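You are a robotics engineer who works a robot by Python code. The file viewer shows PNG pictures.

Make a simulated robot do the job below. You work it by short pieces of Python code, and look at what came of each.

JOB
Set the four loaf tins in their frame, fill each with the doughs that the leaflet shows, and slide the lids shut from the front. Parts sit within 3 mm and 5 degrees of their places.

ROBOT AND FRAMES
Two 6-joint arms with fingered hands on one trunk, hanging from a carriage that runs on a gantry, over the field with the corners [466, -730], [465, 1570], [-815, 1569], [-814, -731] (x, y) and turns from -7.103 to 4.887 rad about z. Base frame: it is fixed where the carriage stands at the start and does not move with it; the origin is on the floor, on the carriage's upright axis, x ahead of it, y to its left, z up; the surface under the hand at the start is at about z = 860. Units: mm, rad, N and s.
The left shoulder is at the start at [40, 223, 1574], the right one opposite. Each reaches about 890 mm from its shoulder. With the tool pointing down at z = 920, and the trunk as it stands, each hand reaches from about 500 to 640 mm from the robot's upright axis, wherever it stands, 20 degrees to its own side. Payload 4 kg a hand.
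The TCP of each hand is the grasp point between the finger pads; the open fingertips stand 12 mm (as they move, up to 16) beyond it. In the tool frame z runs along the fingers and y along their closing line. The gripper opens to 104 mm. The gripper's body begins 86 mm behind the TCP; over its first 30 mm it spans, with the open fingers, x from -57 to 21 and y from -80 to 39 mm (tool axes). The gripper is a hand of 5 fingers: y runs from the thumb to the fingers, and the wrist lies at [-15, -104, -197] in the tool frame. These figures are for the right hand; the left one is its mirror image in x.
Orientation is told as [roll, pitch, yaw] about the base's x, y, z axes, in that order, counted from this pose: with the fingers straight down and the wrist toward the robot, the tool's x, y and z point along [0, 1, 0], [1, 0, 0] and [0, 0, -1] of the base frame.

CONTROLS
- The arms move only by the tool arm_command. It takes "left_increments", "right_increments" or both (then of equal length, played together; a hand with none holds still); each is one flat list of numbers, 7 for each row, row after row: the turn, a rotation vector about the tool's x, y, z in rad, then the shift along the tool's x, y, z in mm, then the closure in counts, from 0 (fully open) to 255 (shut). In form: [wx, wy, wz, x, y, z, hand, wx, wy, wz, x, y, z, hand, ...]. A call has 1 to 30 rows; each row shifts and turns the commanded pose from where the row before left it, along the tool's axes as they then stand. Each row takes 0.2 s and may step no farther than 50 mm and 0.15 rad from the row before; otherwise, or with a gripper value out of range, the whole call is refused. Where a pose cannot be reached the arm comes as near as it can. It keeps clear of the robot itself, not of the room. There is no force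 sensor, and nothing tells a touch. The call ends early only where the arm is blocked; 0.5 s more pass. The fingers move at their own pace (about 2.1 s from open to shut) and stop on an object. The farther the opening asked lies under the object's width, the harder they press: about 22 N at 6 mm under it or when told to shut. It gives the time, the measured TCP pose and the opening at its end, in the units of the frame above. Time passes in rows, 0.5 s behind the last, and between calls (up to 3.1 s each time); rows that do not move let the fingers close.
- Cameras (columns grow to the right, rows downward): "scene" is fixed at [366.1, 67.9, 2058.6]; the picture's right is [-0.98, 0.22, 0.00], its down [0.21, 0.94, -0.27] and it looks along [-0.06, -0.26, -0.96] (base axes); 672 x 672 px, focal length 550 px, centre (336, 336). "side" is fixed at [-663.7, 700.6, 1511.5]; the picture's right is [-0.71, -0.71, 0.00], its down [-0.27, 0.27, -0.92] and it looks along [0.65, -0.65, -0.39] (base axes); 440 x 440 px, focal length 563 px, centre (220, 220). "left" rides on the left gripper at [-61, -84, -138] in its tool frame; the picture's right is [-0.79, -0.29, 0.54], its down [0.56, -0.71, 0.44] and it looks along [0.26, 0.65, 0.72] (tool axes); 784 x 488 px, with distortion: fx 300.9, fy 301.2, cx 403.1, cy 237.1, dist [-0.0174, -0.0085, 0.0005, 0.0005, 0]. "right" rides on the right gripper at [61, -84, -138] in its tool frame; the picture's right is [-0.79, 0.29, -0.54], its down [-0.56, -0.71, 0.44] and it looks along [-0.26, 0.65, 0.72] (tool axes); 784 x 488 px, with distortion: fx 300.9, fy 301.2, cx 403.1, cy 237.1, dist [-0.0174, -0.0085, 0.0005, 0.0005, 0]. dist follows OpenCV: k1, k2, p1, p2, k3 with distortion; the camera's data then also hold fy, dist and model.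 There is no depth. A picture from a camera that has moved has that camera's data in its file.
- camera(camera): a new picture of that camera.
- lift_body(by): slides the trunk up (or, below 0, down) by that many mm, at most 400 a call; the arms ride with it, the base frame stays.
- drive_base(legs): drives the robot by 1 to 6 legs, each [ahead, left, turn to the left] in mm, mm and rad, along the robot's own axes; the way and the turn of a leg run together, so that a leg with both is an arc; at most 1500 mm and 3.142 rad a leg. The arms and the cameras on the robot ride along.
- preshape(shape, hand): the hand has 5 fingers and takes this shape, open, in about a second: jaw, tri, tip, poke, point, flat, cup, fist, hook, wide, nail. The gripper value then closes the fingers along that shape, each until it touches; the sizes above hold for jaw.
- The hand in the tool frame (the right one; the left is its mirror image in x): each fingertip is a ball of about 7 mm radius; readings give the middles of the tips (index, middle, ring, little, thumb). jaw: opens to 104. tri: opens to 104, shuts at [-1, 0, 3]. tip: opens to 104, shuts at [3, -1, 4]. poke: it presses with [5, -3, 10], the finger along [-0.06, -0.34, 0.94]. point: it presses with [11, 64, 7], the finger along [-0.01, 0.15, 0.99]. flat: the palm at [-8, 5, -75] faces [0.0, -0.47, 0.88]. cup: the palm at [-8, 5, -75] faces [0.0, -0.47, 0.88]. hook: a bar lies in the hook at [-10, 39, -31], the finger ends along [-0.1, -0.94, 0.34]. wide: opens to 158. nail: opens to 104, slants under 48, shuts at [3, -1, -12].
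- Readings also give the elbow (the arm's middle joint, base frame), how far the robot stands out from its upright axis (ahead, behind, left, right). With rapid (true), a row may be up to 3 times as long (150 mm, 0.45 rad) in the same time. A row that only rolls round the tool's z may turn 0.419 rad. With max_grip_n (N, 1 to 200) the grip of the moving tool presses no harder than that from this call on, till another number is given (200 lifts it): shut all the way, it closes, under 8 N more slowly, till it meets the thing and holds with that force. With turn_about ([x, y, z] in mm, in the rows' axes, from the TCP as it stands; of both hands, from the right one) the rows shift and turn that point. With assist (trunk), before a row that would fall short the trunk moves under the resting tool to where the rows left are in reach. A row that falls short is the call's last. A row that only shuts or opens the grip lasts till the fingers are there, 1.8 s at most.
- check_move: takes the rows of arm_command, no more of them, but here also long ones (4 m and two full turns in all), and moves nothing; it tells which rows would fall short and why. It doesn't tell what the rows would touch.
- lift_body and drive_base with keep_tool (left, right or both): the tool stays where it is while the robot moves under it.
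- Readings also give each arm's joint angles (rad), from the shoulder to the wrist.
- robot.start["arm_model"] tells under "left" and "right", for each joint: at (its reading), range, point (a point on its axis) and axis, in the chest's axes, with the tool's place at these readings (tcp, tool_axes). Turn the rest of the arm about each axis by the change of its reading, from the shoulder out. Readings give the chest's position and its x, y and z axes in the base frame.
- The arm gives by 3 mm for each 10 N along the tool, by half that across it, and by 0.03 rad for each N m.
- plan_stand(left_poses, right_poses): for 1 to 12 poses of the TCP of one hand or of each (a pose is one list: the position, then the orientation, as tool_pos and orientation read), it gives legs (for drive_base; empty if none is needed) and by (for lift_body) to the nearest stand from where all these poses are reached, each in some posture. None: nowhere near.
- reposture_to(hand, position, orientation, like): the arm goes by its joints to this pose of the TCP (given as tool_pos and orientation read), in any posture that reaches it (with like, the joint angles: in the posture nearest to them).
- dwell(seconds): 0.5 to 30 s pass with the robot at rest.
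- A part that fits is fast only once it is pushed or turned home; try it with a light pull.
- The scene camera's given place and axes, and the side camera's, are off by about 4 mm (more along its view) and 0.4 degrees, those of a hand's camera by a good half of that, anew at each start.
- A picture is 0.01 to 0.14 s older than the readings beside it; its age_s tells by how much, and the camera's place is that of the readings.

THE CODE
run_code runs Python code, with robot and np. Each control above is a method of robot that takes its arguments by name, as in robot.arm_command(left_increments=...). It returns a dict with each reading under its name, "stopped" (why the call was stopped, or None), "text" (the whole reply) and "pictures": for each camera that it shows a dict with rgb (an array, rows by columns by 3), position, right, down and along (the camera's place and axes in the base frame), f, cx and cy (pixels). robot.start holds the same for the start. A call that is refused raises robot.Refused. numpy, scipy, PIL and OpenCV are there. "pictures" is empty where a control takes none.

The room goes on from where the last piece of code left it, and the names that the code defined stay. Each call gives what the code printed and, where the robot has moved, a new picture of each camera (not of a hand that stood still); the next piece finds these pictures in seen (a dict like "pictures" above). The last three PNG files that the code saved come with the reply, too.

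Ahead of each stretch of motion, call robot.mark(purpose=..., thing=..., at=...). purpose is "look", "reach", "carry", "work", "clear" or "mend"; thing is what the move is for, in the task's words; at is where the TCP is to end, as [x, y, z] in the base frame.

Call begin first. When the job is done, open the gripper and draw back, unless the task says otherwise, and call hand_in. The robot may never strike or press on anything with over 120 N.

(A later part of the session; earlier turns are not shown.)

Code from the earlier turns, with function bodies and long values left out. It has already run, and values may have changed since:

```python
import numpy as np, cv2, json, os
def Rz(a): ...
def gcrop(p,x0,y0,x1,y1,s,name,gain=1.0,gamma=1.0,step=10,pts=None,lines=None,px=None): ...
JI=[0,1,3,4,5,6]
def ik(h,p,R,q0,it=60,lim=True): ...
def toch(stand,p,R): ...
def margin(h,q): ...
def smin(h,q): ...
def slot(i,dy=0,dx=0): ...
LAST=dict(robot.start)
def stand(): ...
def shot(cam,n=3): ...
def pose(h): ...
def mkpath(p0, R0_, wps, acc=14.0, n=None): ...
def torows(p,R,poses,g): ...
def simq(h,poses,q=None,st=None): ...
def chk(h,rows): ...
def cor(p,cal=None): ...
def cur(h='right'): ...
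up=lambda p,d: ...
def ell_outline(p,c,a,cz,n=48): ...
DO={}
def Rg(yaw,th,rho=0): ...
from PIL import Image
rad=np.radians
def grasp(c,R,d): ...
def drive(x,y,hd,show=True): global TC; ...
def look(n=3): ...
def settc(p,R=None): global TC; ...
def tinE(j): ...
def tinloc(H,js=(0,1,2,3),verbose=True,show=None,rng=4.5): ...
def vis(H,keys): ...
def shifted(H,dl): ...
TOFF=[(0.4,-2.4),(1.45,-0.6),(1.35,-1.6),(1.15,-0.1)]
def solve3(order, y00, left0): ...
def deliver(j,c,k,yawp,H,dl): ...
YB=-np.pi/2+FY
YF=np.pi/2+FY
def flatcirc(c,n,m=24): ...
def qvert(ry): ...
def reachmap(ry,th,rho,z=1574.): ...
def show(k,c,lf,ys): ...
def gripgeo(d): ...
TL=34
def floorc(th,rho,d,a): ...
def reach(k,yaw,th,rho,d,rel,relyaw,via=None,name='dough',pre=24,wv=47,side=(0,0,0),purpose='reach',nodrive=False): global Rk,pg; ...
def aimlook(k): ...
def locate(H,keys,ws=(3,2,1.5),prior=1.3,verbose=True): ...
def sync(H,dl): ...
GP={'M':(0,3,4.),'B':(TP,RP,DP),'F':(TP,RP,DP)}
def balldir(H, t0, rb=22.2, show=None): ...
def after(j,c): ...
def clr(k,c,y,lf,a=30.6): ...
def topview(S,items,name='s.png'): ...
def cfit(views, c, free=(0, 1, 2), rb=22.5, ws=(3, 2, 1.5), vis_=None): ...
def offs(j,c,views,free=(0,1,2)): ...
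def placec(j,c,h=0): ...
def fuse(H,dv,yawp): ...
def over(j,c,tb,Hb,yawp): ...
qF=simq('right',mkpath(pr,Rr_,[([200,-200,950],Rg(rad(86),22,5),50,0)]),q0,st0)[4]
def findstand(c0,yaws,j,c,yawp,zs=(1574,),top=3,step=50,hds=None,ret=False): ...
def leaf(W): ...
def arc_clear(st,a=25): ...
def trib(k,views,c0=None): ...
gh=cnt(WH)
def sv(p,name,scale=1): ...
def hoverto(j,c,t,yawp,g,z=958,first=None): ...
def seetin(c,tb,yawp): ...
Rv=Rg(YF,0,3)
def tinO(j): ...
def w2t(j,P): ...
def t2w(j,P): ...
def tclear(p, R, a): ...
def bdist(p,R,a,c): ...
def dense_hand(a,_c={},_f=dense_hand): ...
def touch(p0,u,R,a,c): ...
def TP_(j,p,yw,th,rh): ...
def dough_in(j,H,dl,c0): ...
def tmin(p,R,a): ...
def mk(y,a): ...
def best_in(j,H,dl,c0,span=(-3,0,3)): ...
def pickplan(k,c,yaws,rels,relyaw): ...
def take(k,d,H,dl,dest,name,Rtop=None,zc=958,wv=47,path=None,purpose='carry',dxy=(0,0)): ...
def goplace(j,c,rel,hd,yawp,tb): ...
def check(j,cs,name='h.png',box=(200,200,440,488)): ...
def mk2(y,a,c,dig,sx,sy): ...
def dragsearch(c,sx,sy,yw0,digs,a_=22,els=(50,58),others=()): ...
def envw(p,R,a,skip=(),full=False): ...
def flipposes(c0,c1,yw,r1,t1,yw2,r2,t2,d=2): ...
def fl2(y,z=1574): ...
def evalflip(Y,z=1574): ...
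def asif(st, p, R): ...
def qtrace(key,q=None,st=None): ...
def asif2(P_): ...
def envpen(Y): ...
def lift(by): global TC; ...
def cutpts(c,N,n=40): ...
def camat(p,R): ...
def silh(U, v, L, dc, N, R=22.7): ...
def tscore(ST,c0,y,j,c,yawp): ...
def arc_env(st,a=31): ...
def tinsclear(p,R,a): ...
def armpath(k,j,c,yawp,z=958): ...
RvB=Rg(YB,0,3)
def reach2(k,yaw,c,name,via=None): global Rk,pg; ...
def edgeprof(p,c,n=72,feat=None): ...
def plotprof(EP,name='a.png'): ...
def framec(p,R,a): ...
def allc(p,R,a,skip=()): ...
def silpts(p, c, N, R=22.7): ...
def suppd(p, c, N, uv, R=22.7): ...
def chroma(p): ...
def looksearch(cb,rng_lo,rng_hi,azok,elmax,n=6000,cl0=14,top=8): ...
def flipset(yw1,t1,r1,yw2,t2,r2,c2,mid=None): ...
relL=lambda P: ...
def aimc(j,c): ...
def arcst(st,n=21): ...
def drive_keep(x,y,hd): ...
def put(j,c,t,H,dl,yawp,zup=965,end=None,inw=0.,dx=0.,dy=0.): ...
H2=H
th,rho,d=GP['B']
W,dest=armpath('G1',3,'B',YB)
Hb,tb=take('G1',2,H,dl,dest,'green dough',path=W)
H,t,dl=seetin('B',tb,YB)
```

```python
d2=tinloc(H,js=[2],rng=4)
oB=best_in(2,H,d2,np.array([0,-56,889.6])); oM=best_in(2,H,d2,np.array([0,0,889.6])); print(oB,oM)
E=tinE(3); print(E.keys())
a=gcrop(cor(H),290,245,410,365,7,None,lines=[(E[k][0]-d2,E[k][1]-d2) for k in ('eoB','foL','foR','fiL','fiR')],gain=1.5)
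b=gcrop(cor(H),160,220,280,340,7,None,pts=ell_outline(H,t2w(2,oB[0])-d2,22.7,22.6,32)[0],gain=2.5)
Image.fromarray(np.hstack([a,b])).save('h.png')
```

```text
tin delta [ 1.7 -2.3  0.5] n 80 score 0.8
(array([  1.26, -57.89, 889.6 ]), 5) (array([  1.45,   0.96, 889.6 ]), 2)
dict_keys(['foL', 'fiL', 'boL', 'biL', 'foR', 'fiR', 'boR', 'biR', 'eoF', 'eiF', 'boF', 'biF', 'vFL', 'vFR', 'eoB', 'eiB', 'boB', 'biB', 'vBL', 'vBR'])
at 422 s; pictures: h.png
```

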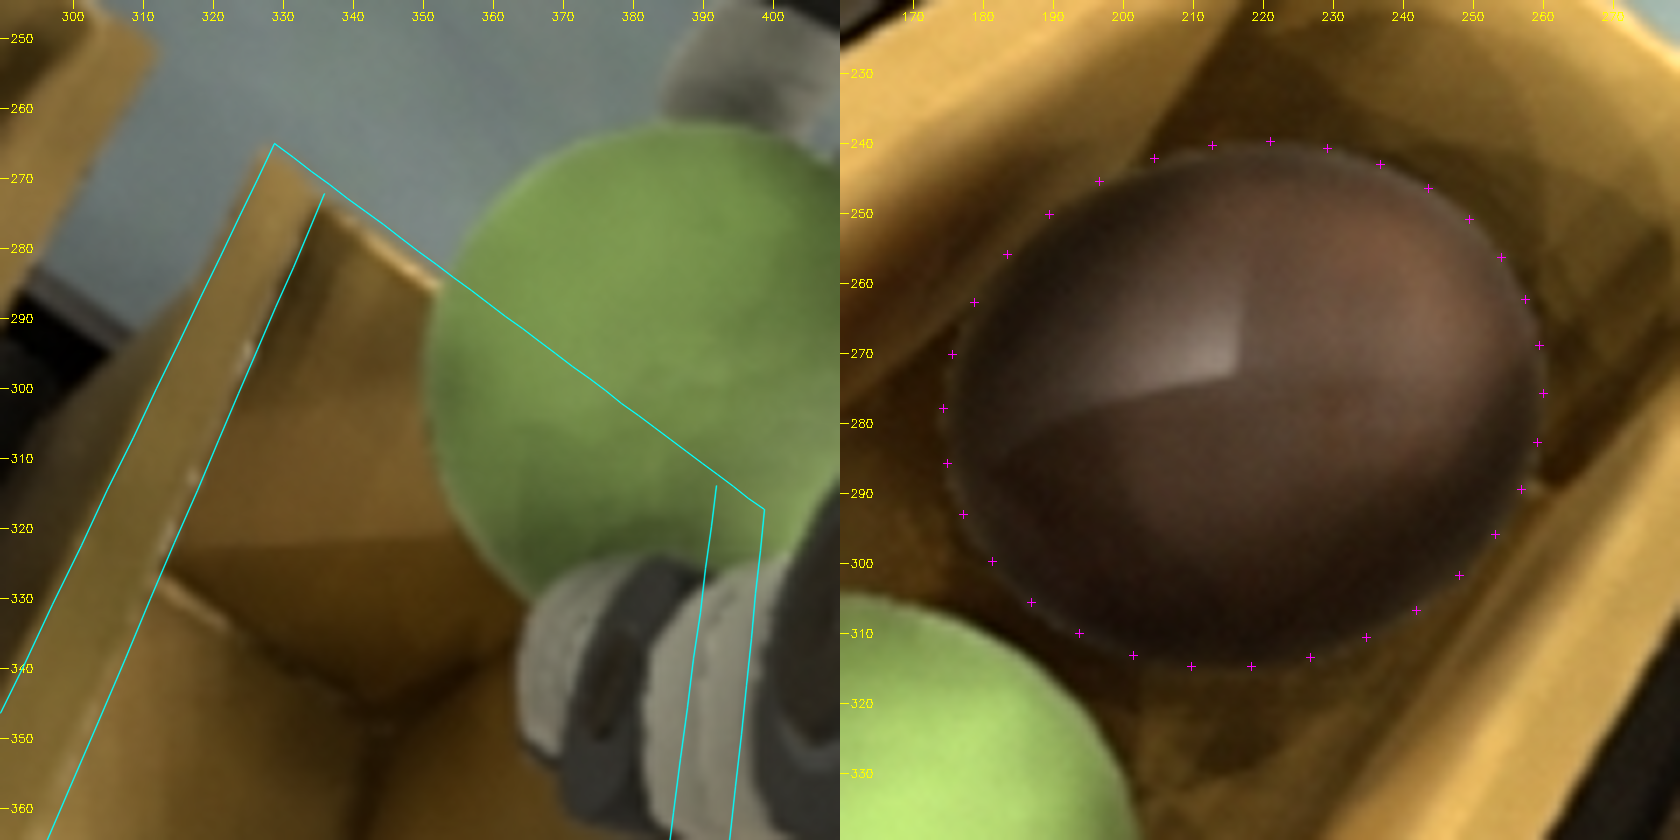

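```python
TOFF[3]=(1.5,.7)
endp=(np.r_[slot(3,-5,-42),972],Rg(YB,12,3))
put(3,'B',t,H,dl,YB,end=endp,dx=1.8)
H,dl=check(3,'B',box=(200,170,440,488))
d3=tinloc(H,js=[3],rng=3); print(best_in(3,H,d3,np.array([0,-56,889.6])))
```

```text
rows 7 err 0.0 margin 0.46 smin 83 dq 0.11 [ 0.09  0.06  0.86 -1.47 -1.02  2.  ]
t 423.4 stop None | right [413.4, -229.2, 900.2] [-0.117, -0.594, -1.573] w 31.9 | base [227.1, 370.7, -0.499]
  off target [-0.47  1.34 -0.14] [-4.29 -7.55  2.49]
tin delta [1.6 0.6 0.8] n 165 score 0.58
at release: off [0.87 1.02 0.81] reading [-0.56  1.3  -0.14] 31.9
rows 11 err 0.0 margin 0.43 smin 83 dq 0.16 [-0.14  0.08  1.62 -0.77 -1.22  1.32]
t 426.9 stop None | right [370.4, -182.3, 971.7] [-0.048, -0.211, -1.625] w 41.8 | base [227.1, 370.7, -0.499]
  off target [-0.35  2.67 -0.3 ] [-2.15 -5.29  5.83]
tin delta [ 1.  -1.6  0.3] n 286 score 0.78
3 B [0.6 2.4] votes 7
tin delta [ 1.1 -1.5  0.5] n 108 score 0.75
(array([  0.72, -53.69, 889.6 ]), 6)
at 427 s; pictures: scene, right, side, h.png
```

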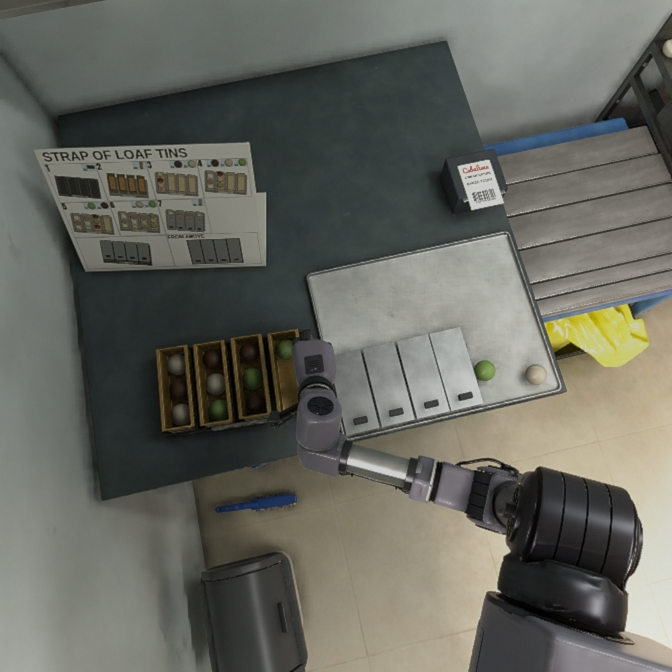

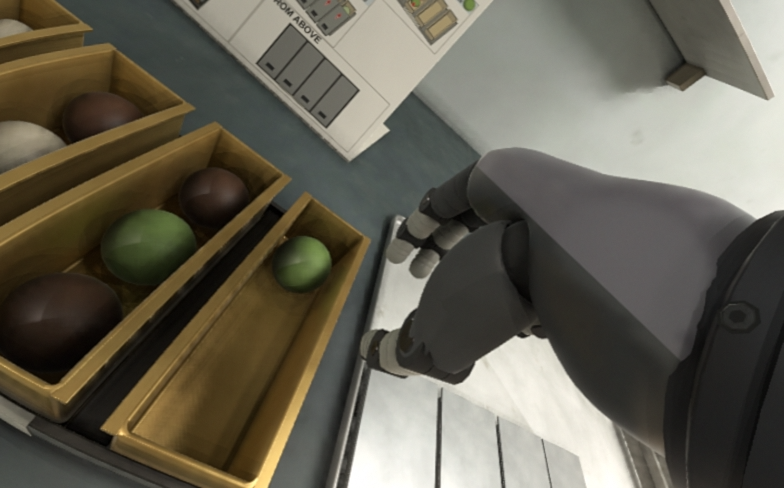

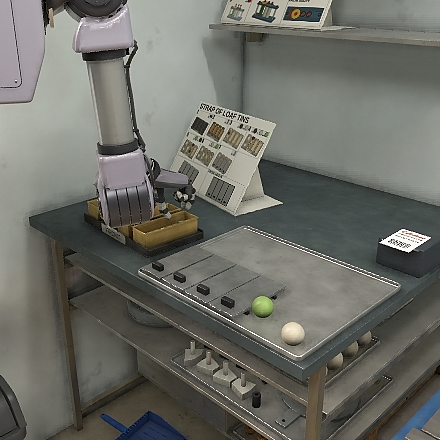

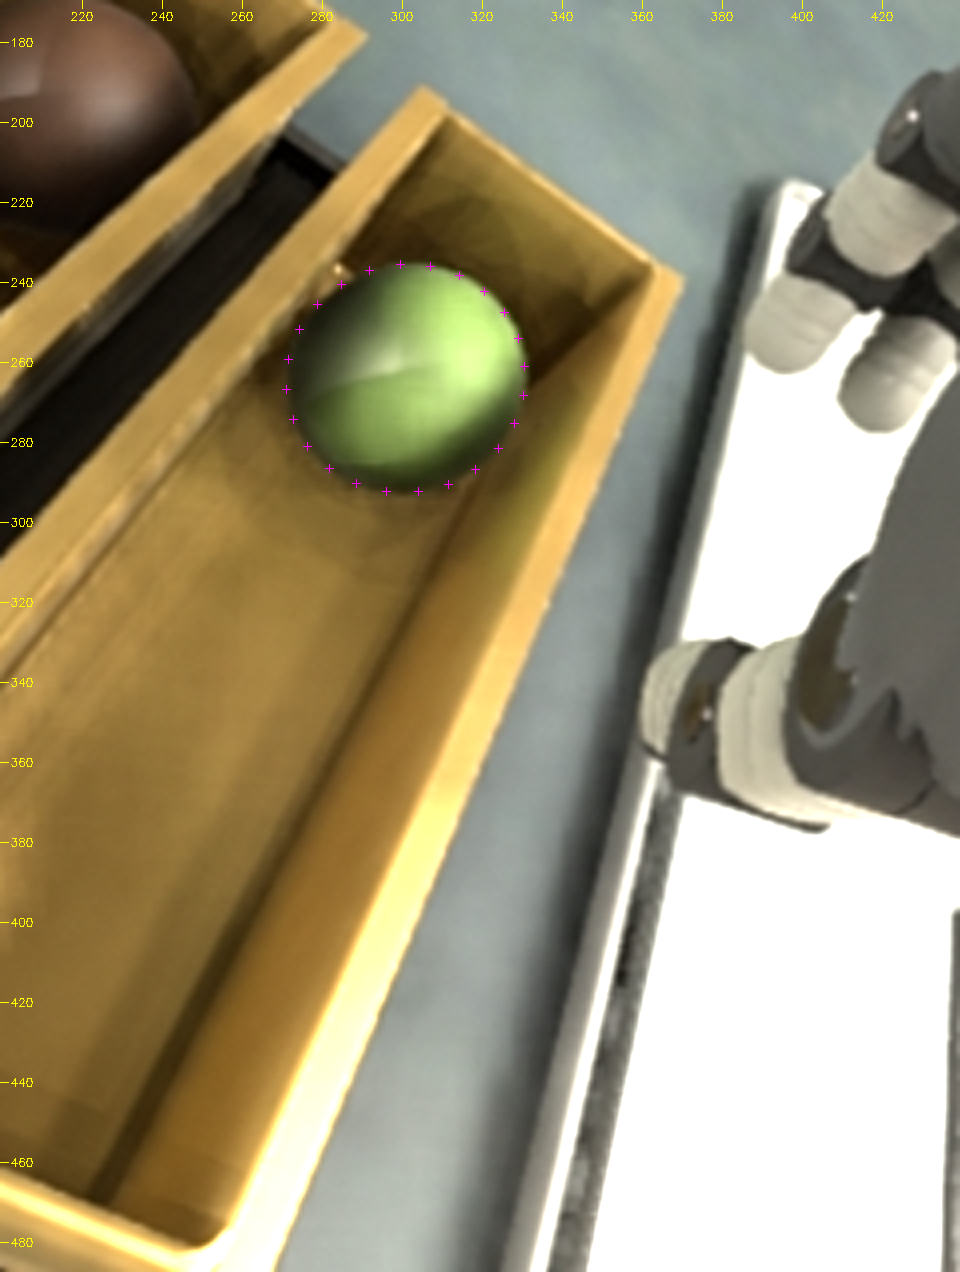

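```python
H3=H; sync(H,dl*.7)
s=shot('scene',4); sd=shot('side',4); print(trib('G3',[s,sd]),trib('W4',[s,sd]))
th,rho,d=GP['F']
for y in (60,70,86,100,110):
    R_=Rg(rad(y),th,rho); print(y,envw(grasp(DO['G3'],R_,d),R_,31,('G3',),full=True))
for z in (1500,1574):
    print(findstand(DO['G3'],[60,70,86,100],3,'F',YF,zs=(z,),top=4,hds=np.arange(-1.0,1.61,.2)))
    print(findstand(DO['W4'],[30,50,70,86,100],3,'M',YF,zs=(z,),top=4,hds=np.arange(-1.0,1.61,.2)))
print(findstand(DO['W4'],[-80,-94,-110,-125,-140,-160],3,'M',YB,zs=(1500,),top=4))
print(qF,Rv,RvB)
```

```text
(array([ -3.11, -93.15, 881.59]), [0.1, 0.1]) (array([-109.6 ,  -59.48,  881.65]), [0.2, 0.2])
60 {'ball': (75.5, 'th1.2'), 'rim': (39.5, 'idx0.0'), 'floor': (-0.5, 'th0.0'), 'lid': (9.3, 'mid0.0'), 'box': (169.5, 'wrist1.0')}
70 {'ball': (74.3, 'idx1.3'), 'rim': (39.3, 'idx0.0'), 'floor': (-0.5, 'th0.0'), 'lid': (9.4, 'mid0.0'), 'box': (157.8, 'wrist1.0')}
86 {'ball': (67.2, 'idx1.0'), 'rim': (40.5, 'idx0.0'), 'floor': (-0.5, 'th0.0'), 'lid': (11.6, 'mid0.0'), 'box': (154.0, 'wrist1.0')}
100 {'ball': (61.6, 'idx0.7'), 'rim': (41.0, 'mid0.0'), 'floor': (-0.5, 'th0.0'), 'lid': (3.8, 'th0.7'), 'box': (169.0, 'wrist1.0')}
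110 {'ball': (58.2, 'idx0.3'), 'rim': (41.0, 'mid0.0'), 'floor': (-0.5, 'th0.0'), 'lid': (-2.3, 'th0.7'), 'box': (187.4, 'cam0.0')}
[(66, 100, [-100.0, -50.0, 0.4, 1500.0], 66, np.float64(0.17)), (49, 86, [0.0, 0.0, -0.2, 1500.0], 49, np.float64(0.18)), (26, 70, [0.0, 50.0, -0.2, 1500.0], 30, np.float64(0.06)), (1, 60, [0.0, 50.0, -0.2, 1500.0], 30, np.float64(0.0))]
[(21, 100, [-50.0, 100.0, -0.2, 1500.0], 68, np.float64(0.05))]
[(59, 100, [200.0, 50.0, -0.4, 1574.0], 59, np.float64(0.17)), (47, 86, [300.0, 100.0, -0.6, 1574.0], 58, np.float64(0.12)), (38, 70, [300.0, 100.0, -0.6, 1574.0], 58, np.float64(0.1)), (31, 60, [250.0, 100.0, -0.6, 1574.0], 31, np.float64(0.12))]
[(46, 50, [300.0, 250.0, -0.8, 1574.0], 60, np.float64(0.11)), (43, 70, [300.0, 250.0, -0.8, 1574.0], 60, np.float64(0.11)), (37, 86, [300.0, 250.0, -0.8, 1574.0], 60, np.float64(0.09)), (36, 100, [150.0, 200.0, -0.6, 1574.0], 36, np.float64(0.1))]
[(75, -160, [400.0, 500.0, -1.0, 1500.0], 75, np.float64(0.44)), (70, -140, [400.0, 500.0, -1.0, 1500.0], 70, np.float64(0.44)), (62, -125, [350.0, 500.0, -1.0, 1500.0], 62, np.float64(0.36)), (50, -110, [350.0, 500.0, -1.0, 1500.0], 50, np.float64(0.32))]
[-0.46  0.37  1.72  1.44 -1.26 -1.87] [[-1.    0.07  0.05]
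 [ 0.07  1.   -0.  ]
 [-0.05  0.   -1.  ]] [[ 1.   -0.07 -0.05]
 [-0.07 -1.    0.  ]
 [-0.05  0.   -1.  ]]
at 427 s; pictures: none, as the robot has not moved
```

```python
DO['G3']=np.array([-3.15,-93.1,881.6]); DO['W4']=np.array([-109.6,-59.65,881.65])
ST=np.array([(x,y,h,z) for x in np.arange(-150,351,25) for y in np.arange(-100,201,25) for h in np.arange(-.8,.61,.1) for z in (1500,)])
for y0 in (80,86,93):
    a=tscore(ST,DO['G3'],y0,3,'F',YF); o=np.argsort(-a)[:5]; print(y0,[(round(a[i]),ST[i,:3].round(2).tolist()) for i in o])
print(LAST['stands out'],LAST['chest position'],LAST['trunk travel left (down, up)'],pose('left')[0],LAST['left_elbow'])
```

```text
80 [(46, [-50.0, -25.0, -0.0]), (45, [-25.0, 0.0, -0.1]), (45, [-75.0, -25.0, 0.1]), (44, [-25.0, -25.0, -0.1]), (44, [0.0, 0.0, -0.2])]
86 [(49, [-50.0, -25.0, -0.0]), (48, [50.0, 75.0, -0.3]), (48, [50.0, 50.0, -0.3]), (46, [-25.0, 0.0, -0.1]), (46, [75.0, 75.0, -0.4])]
93 [(63, [25.0, 25.0, -0.2]), (61, [-50.0, -25.0, 0.1]), (60, [0.0, 0.0, -0.1]), (59, [-75.0, -25.0, 0.2]), (58, [0.0, 25.0, -0.1])]
[431.0, 250.0, 304.0, 477.0] [226.6, 373.0, 1500.7] [-673.0, 127.0] [505.7 488.4 932. ] [177.2, 666.9, 1241.5]
at 427 s; pictures: none, as the robot has not moved
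```

```python
def ride(st):
    s=stand(); Q=Rz(st[2]-s[2]); p,R=cur(); return Q@(p-[s[0],s[1],0])+[st[0],st[1],0],Q@R
def qpath(P,q,st):
    Q=[];E=[]
    for p,R in P:
        q,e=ik('right',*toch(st,p,R),q,it=25); Q.append(q);E.append(e)
    Q=np.array(Q); return Q,max(E),min(margin('right',q) for q in Q),min(smin('right',q) for q in Q),abs(np.diff(Q,axis=0)).max(),Q[:,1].min()
q0=np.array(LAST['right_joint angles'])[JI]
th,rho,d=GP['F']; Rk=Rg(rad(90),th,rho); pg=grasp(DO['G3'],Rk,d)
res=[]
for st in [(25,25,-.2),(50,50,-.3),(25,50,-.2),(75,75,-.4)]:
    a,A=ride(st); S4=(*st,1500.7); print(st,a,round(arc_clear(st)),arc_env(st),tscore(np.array([S4]),DO['G3'],90,3,'F',YF))
    for vx in (100,170,240):
      for vy in (-200,-280,-360):
        for vz in (975,1020):
          W=[(np.array([vx,vy,vz]),Rg(rad(10),5,3),45,90),(pg-80*Rk[:,2],Rk,45,40),(pg-24*Rk[:,2],Rk,25,0)]
          P=mkpath(a,A,W); o=qpath(P,q0,S4)
          if o[1]<1 and o[5]>-.1: res.append((round(min(o[3],o[2]*400)),len(P),st,(vx,vy,vz),np.round(o[1:],2).tolist()))
for r in sorted(res)[::-1][:12]: print(r)
```

```text
(25, 25, -0.2) [ 328.43 -462.78  971.48] 37 (25.9, 'tins', 'th0.0') [53.94]
(50, 50, -0.3) [ 303.22 -465.63  971.48] 61 (25.9, 'tins', 'th0.0') [56.43]
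(25, 50, -0.2) [ 328.43 -437.78  971.48] 49 (25.9, 'tins', 'th0.0') [53.84]
(75, 75, -0.4) [ 275.48 -463.34  971.48] 89 (25.9, 'tins', 'th0.0') [45.9]
(74, 27, (75, 75, -0.4), (240, -200, 975), [0.05, 0.19, 75.37, 0.22, -0.1])
(67, 27, (75, 75, -0.4), (240, -280, 975), [0.05, 0.19, 66.93, 0.19, 0.07])
(59, 26, (50, 50, -0.3), (240, -280, 975), [0.04, 0.15, 68.35, 0.19, 0.06])
(58, 27, (75, 75, -0.4), (240, -280, 1020), [0.03, 0.17, 57.63, 0.22, 0.07])
(55, 27, (75, 75, -0.4), (240, -360, 975), [0.04, 0.19, 54.71, 0.23, 0.08])
(53, 26, (50, 50, -0.3), (240, -360, 975), [0.05, 0.15, 52.73, 0.24, 0.07])
(49, 27, (75, 75, -0.4), (170, -280, 975), [0.05, 0.12, 52.69, 0.23, 0.07])
(49, 26, (50, 50, -0.3), (240, -280, 1020), [0.04, 0.12, 61.77, 0.22, 0.06])
(49, 26, (25, 25, -0.2), (240, -280, 975), [0.05, 0.12, 71.29, 0.19, 0.04])
(48, 27, (75, 75, -0.4), (170, -200, 975), [0.05, 0.12, 67.66, 0.22, -0.0])
(48, 26, (25, 25, -0.2), (240, -360, 975), [0.04, 0.12, 55.9, 0.24, 0.07])
(47, 26, (25, 50, -0.2), (240, -280, 975), [0.03, 0.12, 62.35, 0.21, 0.07])
at 427 s; pictures: none, as the robot has not moved
```

```python
robot.mark(purpose='reach',thing='green dough',at=pg.tolist())
drive(50,50,-.3)
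H=look(1); settc(.5*(H['tool'][0]+pose('right')[0]))
via=[(np.array([240,-275,975.]),Rg(rad(10),5,3),45,90)]
W=via+[(pg-80*Rk[:,2],Rk,45,40),(pg-24*Rk[:,2],Rk,25,0)]
P=mkpath(*cur(),W); print(np.round(qpath(P,np.array(LAST['right_joint angles'])[JI],stand())[1:],2))
S_,nm_=dense_hand(31); print('leaflet',min((leaf(p+S_[:,:3]@R.T)-S_[:,3]).min() for p,R in P))
H,dl=reach2('G3',90,'F','green dough',via=via)
```

```text
t 429.5 stop None stand [  51.8   48.4   -0.3 1500.2] aim [50.  50.  -0.3] meas-cmd [-2.45  0.52  0.92] [-4.61 -1.77 -0.58]
[ 0.04  0.14 68.82  0.19  0.05]
leaflet 61.398130071135355
(18.0, 'lid', 'th0.0')
rows 26 err 0.0 margin 0.14 smin 69 dq 0.19 [-0.9   0.29  2.    1.25 -1.41 -2.16]
t 435.8 stop None | right [-7.0, -105.1, 907.2] [-0.112, -0.379, 1.617] w 45.8 | base [49.0, 44.8, -0.299]
  off target [-0.22 -0.28 -1.25] [-2.79  0.69  4.32]
delta [-1.53 -0.02 -0.5 ] r [22.82 22.74] reading-picture [-0.08 -1.34 -0.71]
at 436 s; pictures: scene, right, left, side, h.png
```

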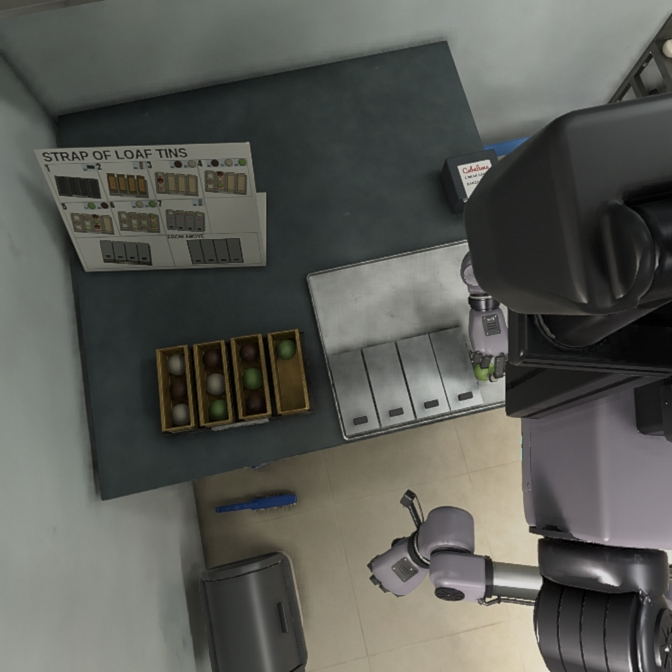

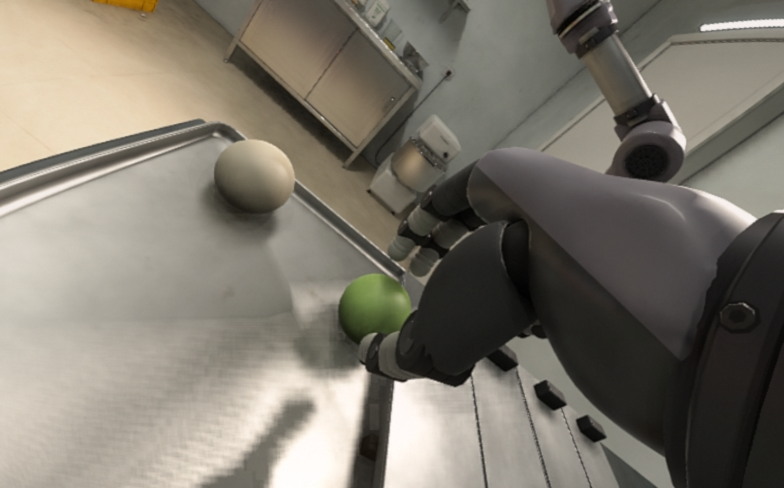

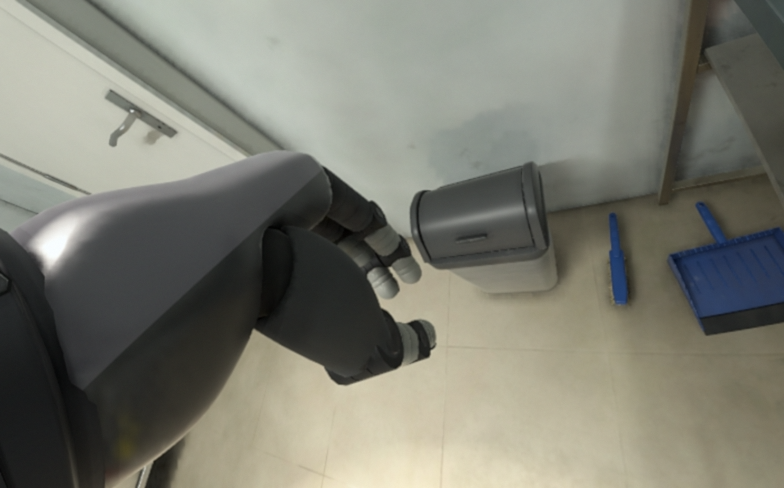

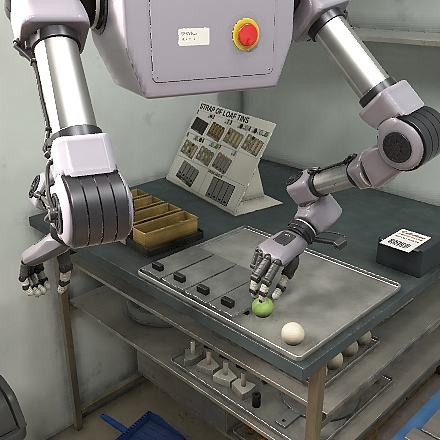

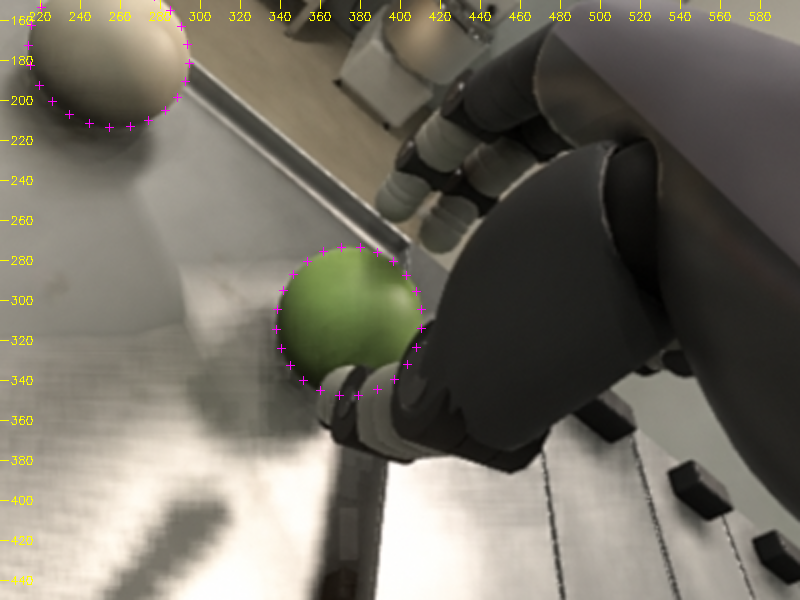

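```python
Hl1=look(4)
W,dest=armpath('G3',3,'F',YF); pg=grasp(DO['G3'],Rk,2)
P=mkpath(*cur(),[(pg,Rk,14,0)])+mkpath(pg,Rk,W+[(dest,Rg(YF,TL,6),20,0)])
o=qpath(P,np.array(LAST['right_joint angles'])[JI],stand()); print(np.round(o[1:],2)); print(o[0][::3].round(2))
for i in range(0,len(P),1):
    pass
rows=torows(*cur(),P,gh); print(len(rows), chk('right',rows[:30]))
gcrop(cor(Hl1),330,330,620,488,5,'h.png',gain=1.0)
```

```text
path clear (14.1, 'tins', 'th0.0')
[ 0.03  0.22 59.75  0.18 -0.06]
[[-0.88  0.27  1.97  1.23 -1.42 -2.18]
 [-0.86  0.23  1.95  1.2  -1.43 -2.19]
 [-0.89  0.28  2.22  1.22 -1.49 -1.94]
 [-0.52  0.12  2.11  1.14 -1.71 -1.76]
 [-0.15 -0.    1.84  1.04 -1.79 -1.69]
 [ 0.16 -0.06  1.48  0.98 -1.75 -1.71]
 [ 0.3   0.01  1.03  1.18 -1.66 -1.98]]
20 OK every row is in reach
at 436 s; pictures: scene, side, h.png
```

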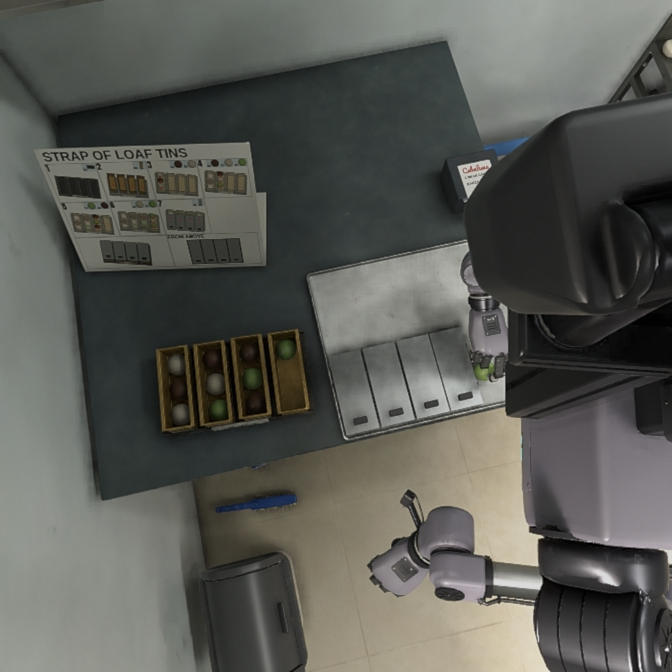

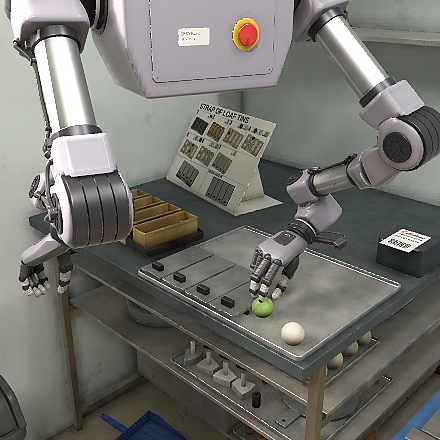

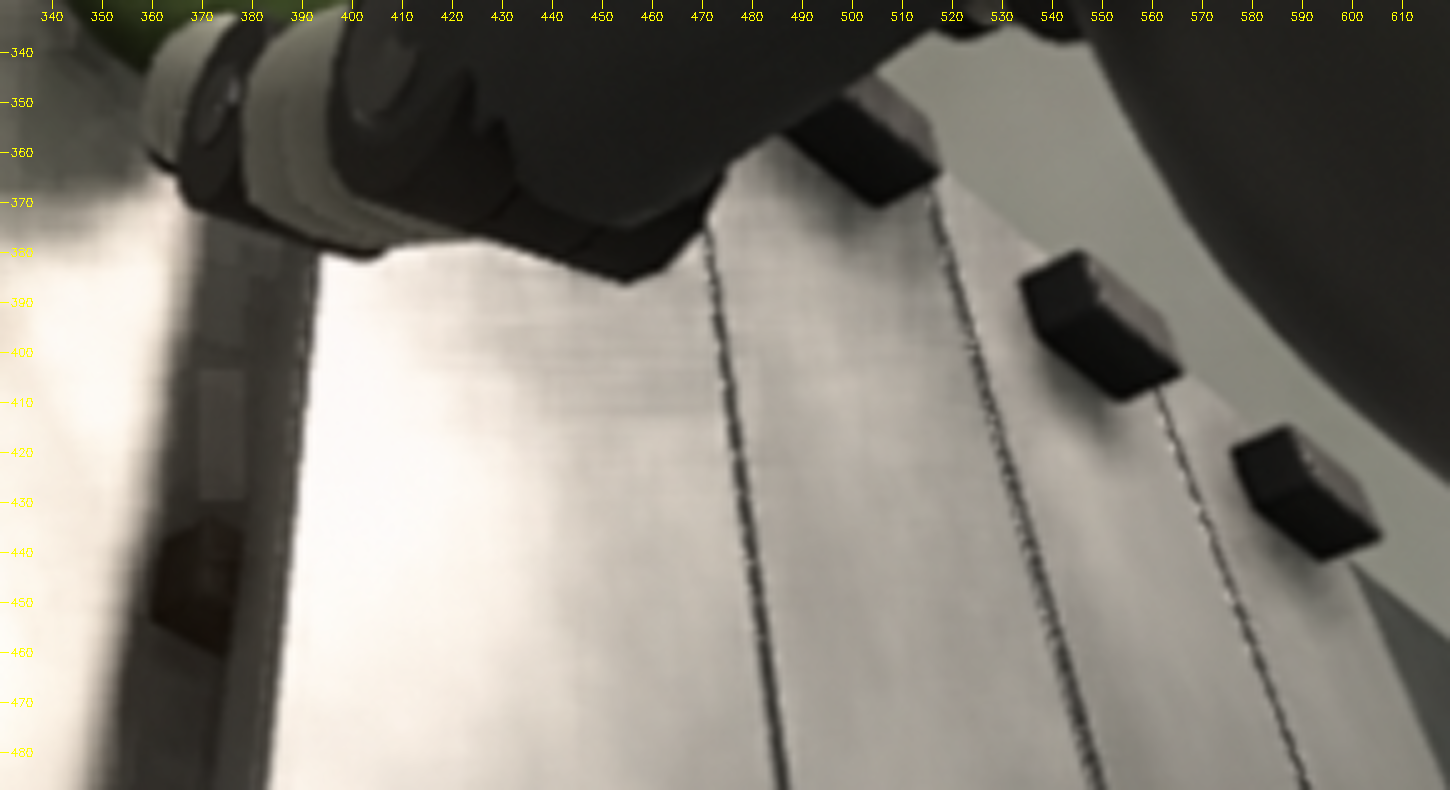

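```python
dl_l1=dl.copy()
Hb,tb=take('G3',2,H,dl,dest,'green dough',path=W)
H,t,dl=seetin('F',tb,YF); print(t,dl)
for js in ([3],[2]):
    try: tinloc(H,js=js,rng=4.5)
    except Exception as e: print(e)
```

```text
rows 5 err 0.0 margin 0.27 smin 115 dq 0.04 [-0.85  0.22  1.91  1.2  -1.43 -2.21]
t 437.7 stop None | right [-1.2, -97.4, 885.8] [-0.112, -0.379, 1.617] w 37.7 | base [49.0, 44.8, -0.299]
  off target [ 3.25 -1.57 -0.52] [-2.79  0.69  4.32]
[[8.0, 27.2, 3.9], [-9.1, 24.4, 4.3], [-25.6, -7.2, -59.1], [-41.9, -9.2, -65.4], [0.2, -24.9, 2.5]] 37.7
ball in tool [0.42 1.64 5.48] r 22.0 n 53 med 0.4
   -> [0.58 1.41 5.08]
rows 14 err 0.0 margin 0.22 smin 92 dq 0.12 [ 0.16 -0.06  1.49  0.98 -1.75 -1.71]
t 441.0 stop None | right [418.0, -136.2, 961.7] [-0.115, -0.383, 1.545] w 33.3 | base [49.0, 44.7, -0.299]
  off target [ 1.3  -3.31 -1.02] [ 1.19 -2.    1.2 ]
[[8.2, 25.5, 3.6], [-10.0, 23.1, 3.8], [-27.3, -6.3, -60.7], [-42.7, -8.7, -66.9], [0.4, -24.4, 3.0]] 33.3
ball in tool [0.69 0.21 6.44] r 21.26 n 54 med 0.71
   -> [0.46 0.53 7.  ]
ball in tool [0.95 0.24 6.53] r 21.1 n 50 med 0.61
   -> [0.73 0.55 7.06]
tin delta [-0.6  0.3  1.6] n 162 score 0.69
reading-picture [ 0.34 -2.08  0.59] used [-0.25 -0.3   1.01]
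[0.63 1.15 5.67] [-0.25 -0.3   1.01]
tin delta [-0.5 -1.5  1. ] n 46 score 0.82
tin delta [0.2 0.1 0.9] n 28 score 0.85
at 441 s; pictures: scene, right, side, h.png, t.png
```

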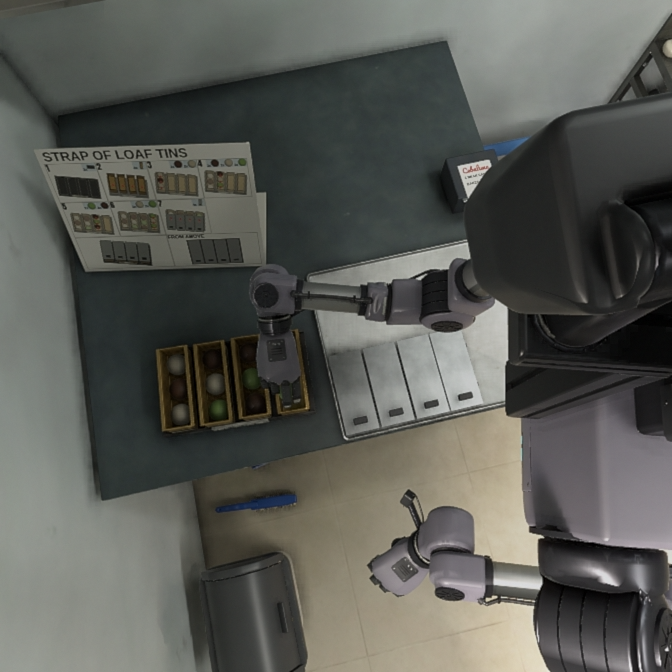

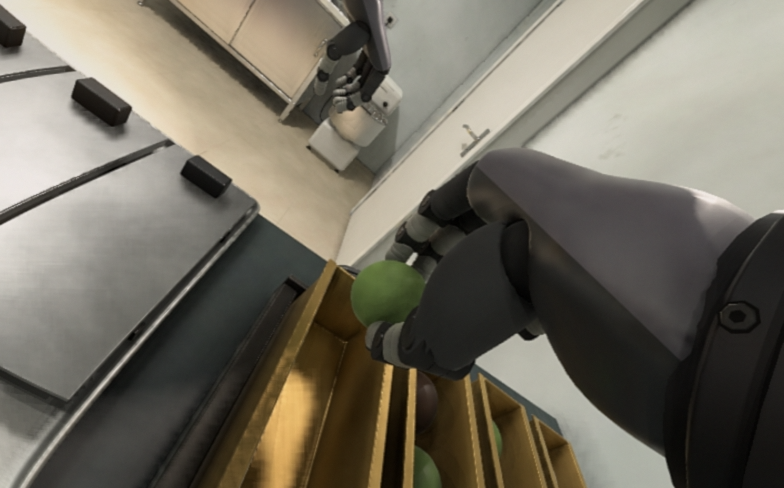

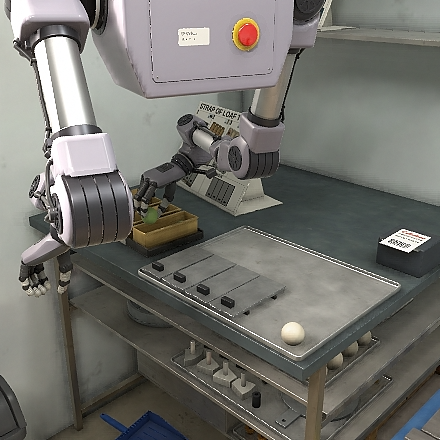

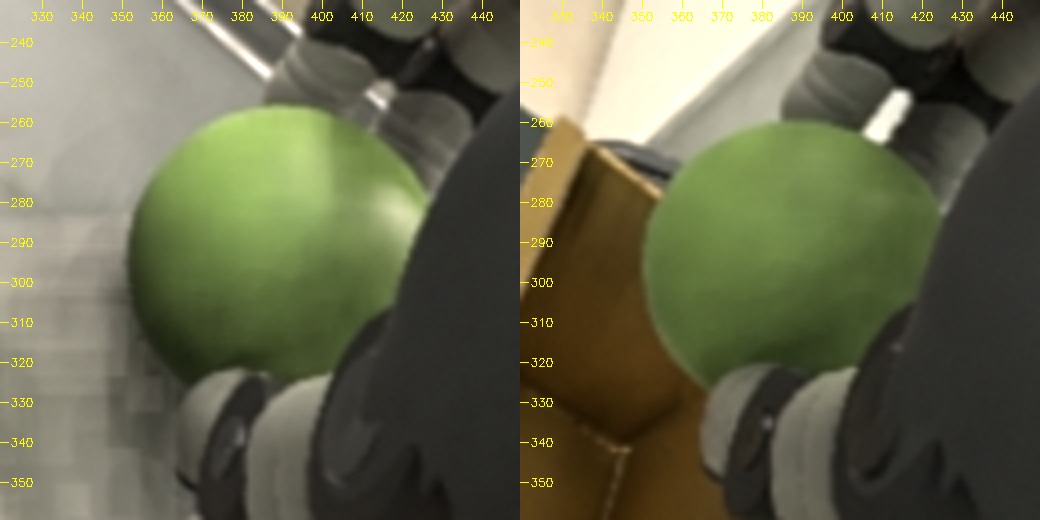

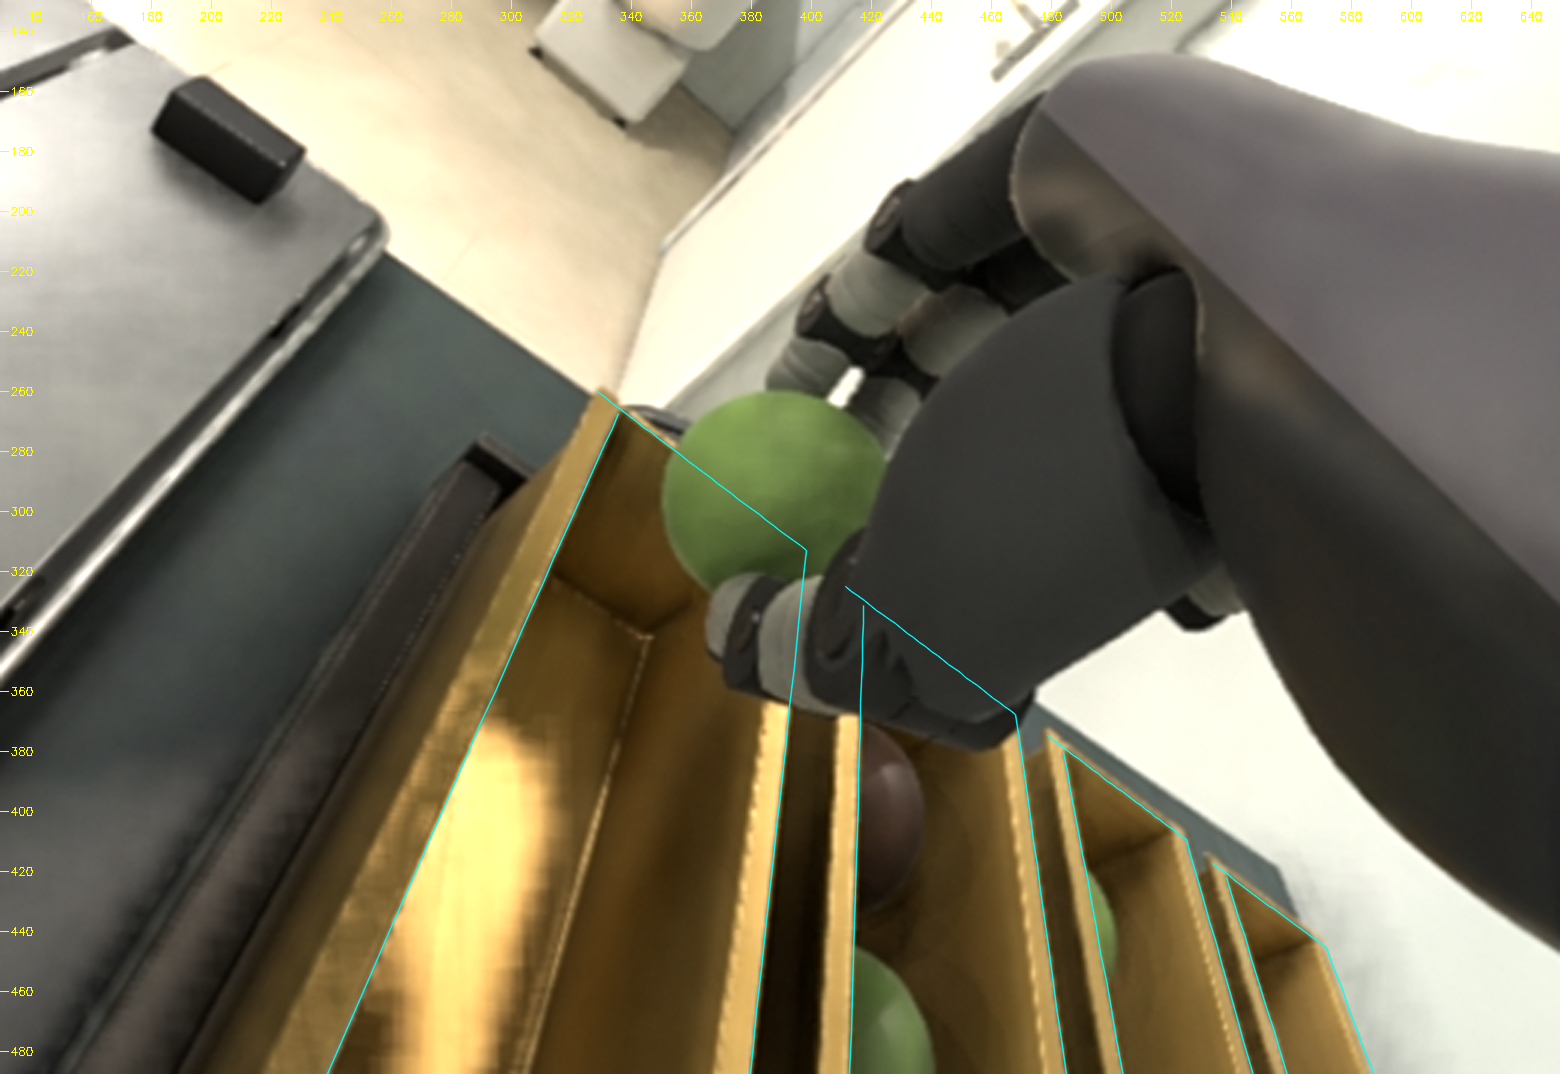

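```python
Hl2=H
dl=fuse(H,np.array([-.5,-1.2,1.2]),YF); print(dl)
endp=(np.r_[slot(3,15,10),975],Rg(YF,12,3))
R=Rg(YF,TL,6); pp=aimc(3,'F')-R@t; q=pp-24*R[:,2]
P=mkpath(*cur(),[(up(pp,48),R,22,8),(pp,R,9,0)])+mkpath(pp,R,[(q,R,14,10),(np.r_[q[:2],950],R,30,15),(*endp,35,0)])
o=qpath(P,np.array(LAST['right_joint angles'])[JI],stand()); print(np.round(o[1:],2)); print(chk('right',torows(*cur(),P,gh)[:30]))
print('leaflet',min((leaf(p+S_[:,:3]@R.T)-S_[:,3]).min() for p,R in P))
```

```text
[-0.2  -1.13  0.79]
[ 0.05  0.19 57.68  0.17 -0.07]
OK every row is in reach
leaflet 117.13553592629356
at 441 s; pictures: scene, side
```

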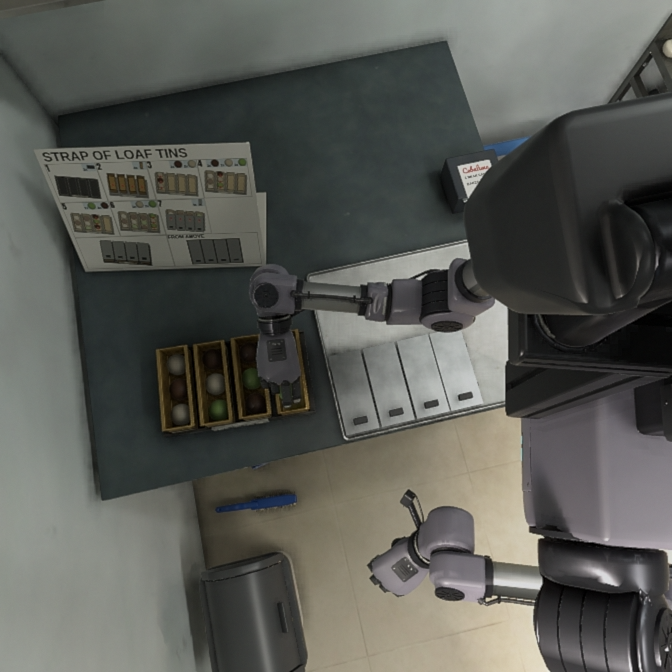

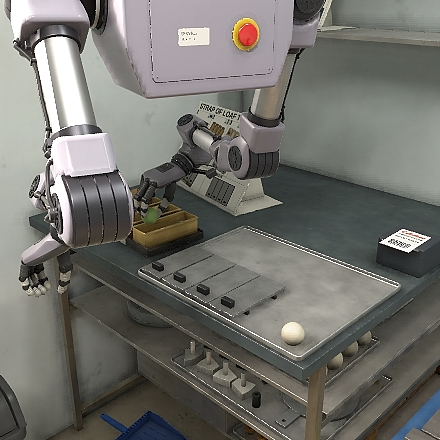

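```python
endp=(np.r_[slot(3,5,35),972],Rg(YF,12,3))
P=mkpath(*cur(),[(up(pp,48),R,22,8),(pp,R,9,0)])+mkpath(pp,R,[(q,R,14,10),(np.r_[q[:2],950],R,30,15),(*endp,35,0)])
o=qpath(P,np.array(LAST['right_joint angles'])[JI],stand()); print(np.round(o[1:],2)); ck=chk('right',torows(*cur(),P,gh)[:30]); print(ck)
if not ck.startswith('OK') or o[5]<-.1: endp=(np.r_[slot(3,15,10),975],Rg(YF,12,3))
put(3,'F',t,H,dl,YF,end=endp,dx=-1.8)
H,dl=check(3,'F',box=(200,170,440,488))
d3=tinloc(H,js=[3],rng=3); print(best_in(3,H,d3,np.array([0,56,889.6])))
```

```text
[ 0.04  0.22 57.68  0.16 -0.06]
OK every row is in reach
rows 7 err 0.0 margin 0.27 smin 59 dq 0.12 [ 0.35  0.02  0.9   1.21 -1.65 -2.05]
t 442.8 stop None | right [417.0, -133.5, 901.9] [-0.126, -0.593, 1.568] w 31.5 | base [49.0, 44.7, -0.299]
  off target [0.69 0.76 1.92] [ 3.28  0.08 -3.13]
tin delta [-1.2  0.8 -0.6] n 171 score 0.5
at release: off [0.53 1.28 2.07] reading [0.64 0.81 1.92] 31.5
rows 11 err 0.0 margin 0.22 smin 59 dq 0.16 [ 0.29 -0.06  1.41  0.81 -1.79 -1.65]
t 446.3 stop None | right [448.9, -180.3, 972.8] [-0.05, -0.209, 1.509] w 40.5 | base [49.0, 44.7, -0.299]
  off target [0.64 0.08 0.8 ] [ 0.06  3.45 -2.19]
tin delta [-0.6 -1.7  1.5] n 223 score 0.65
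3 F [ 1.7 -1.2] votes 5
tin delta [-0.6 -1.7  1.2] n 95 score 0.7
(array([  1.65,  54.55, 889.6 ]), 5)
at 446 s; pictures: scene, right, side, h.png
```

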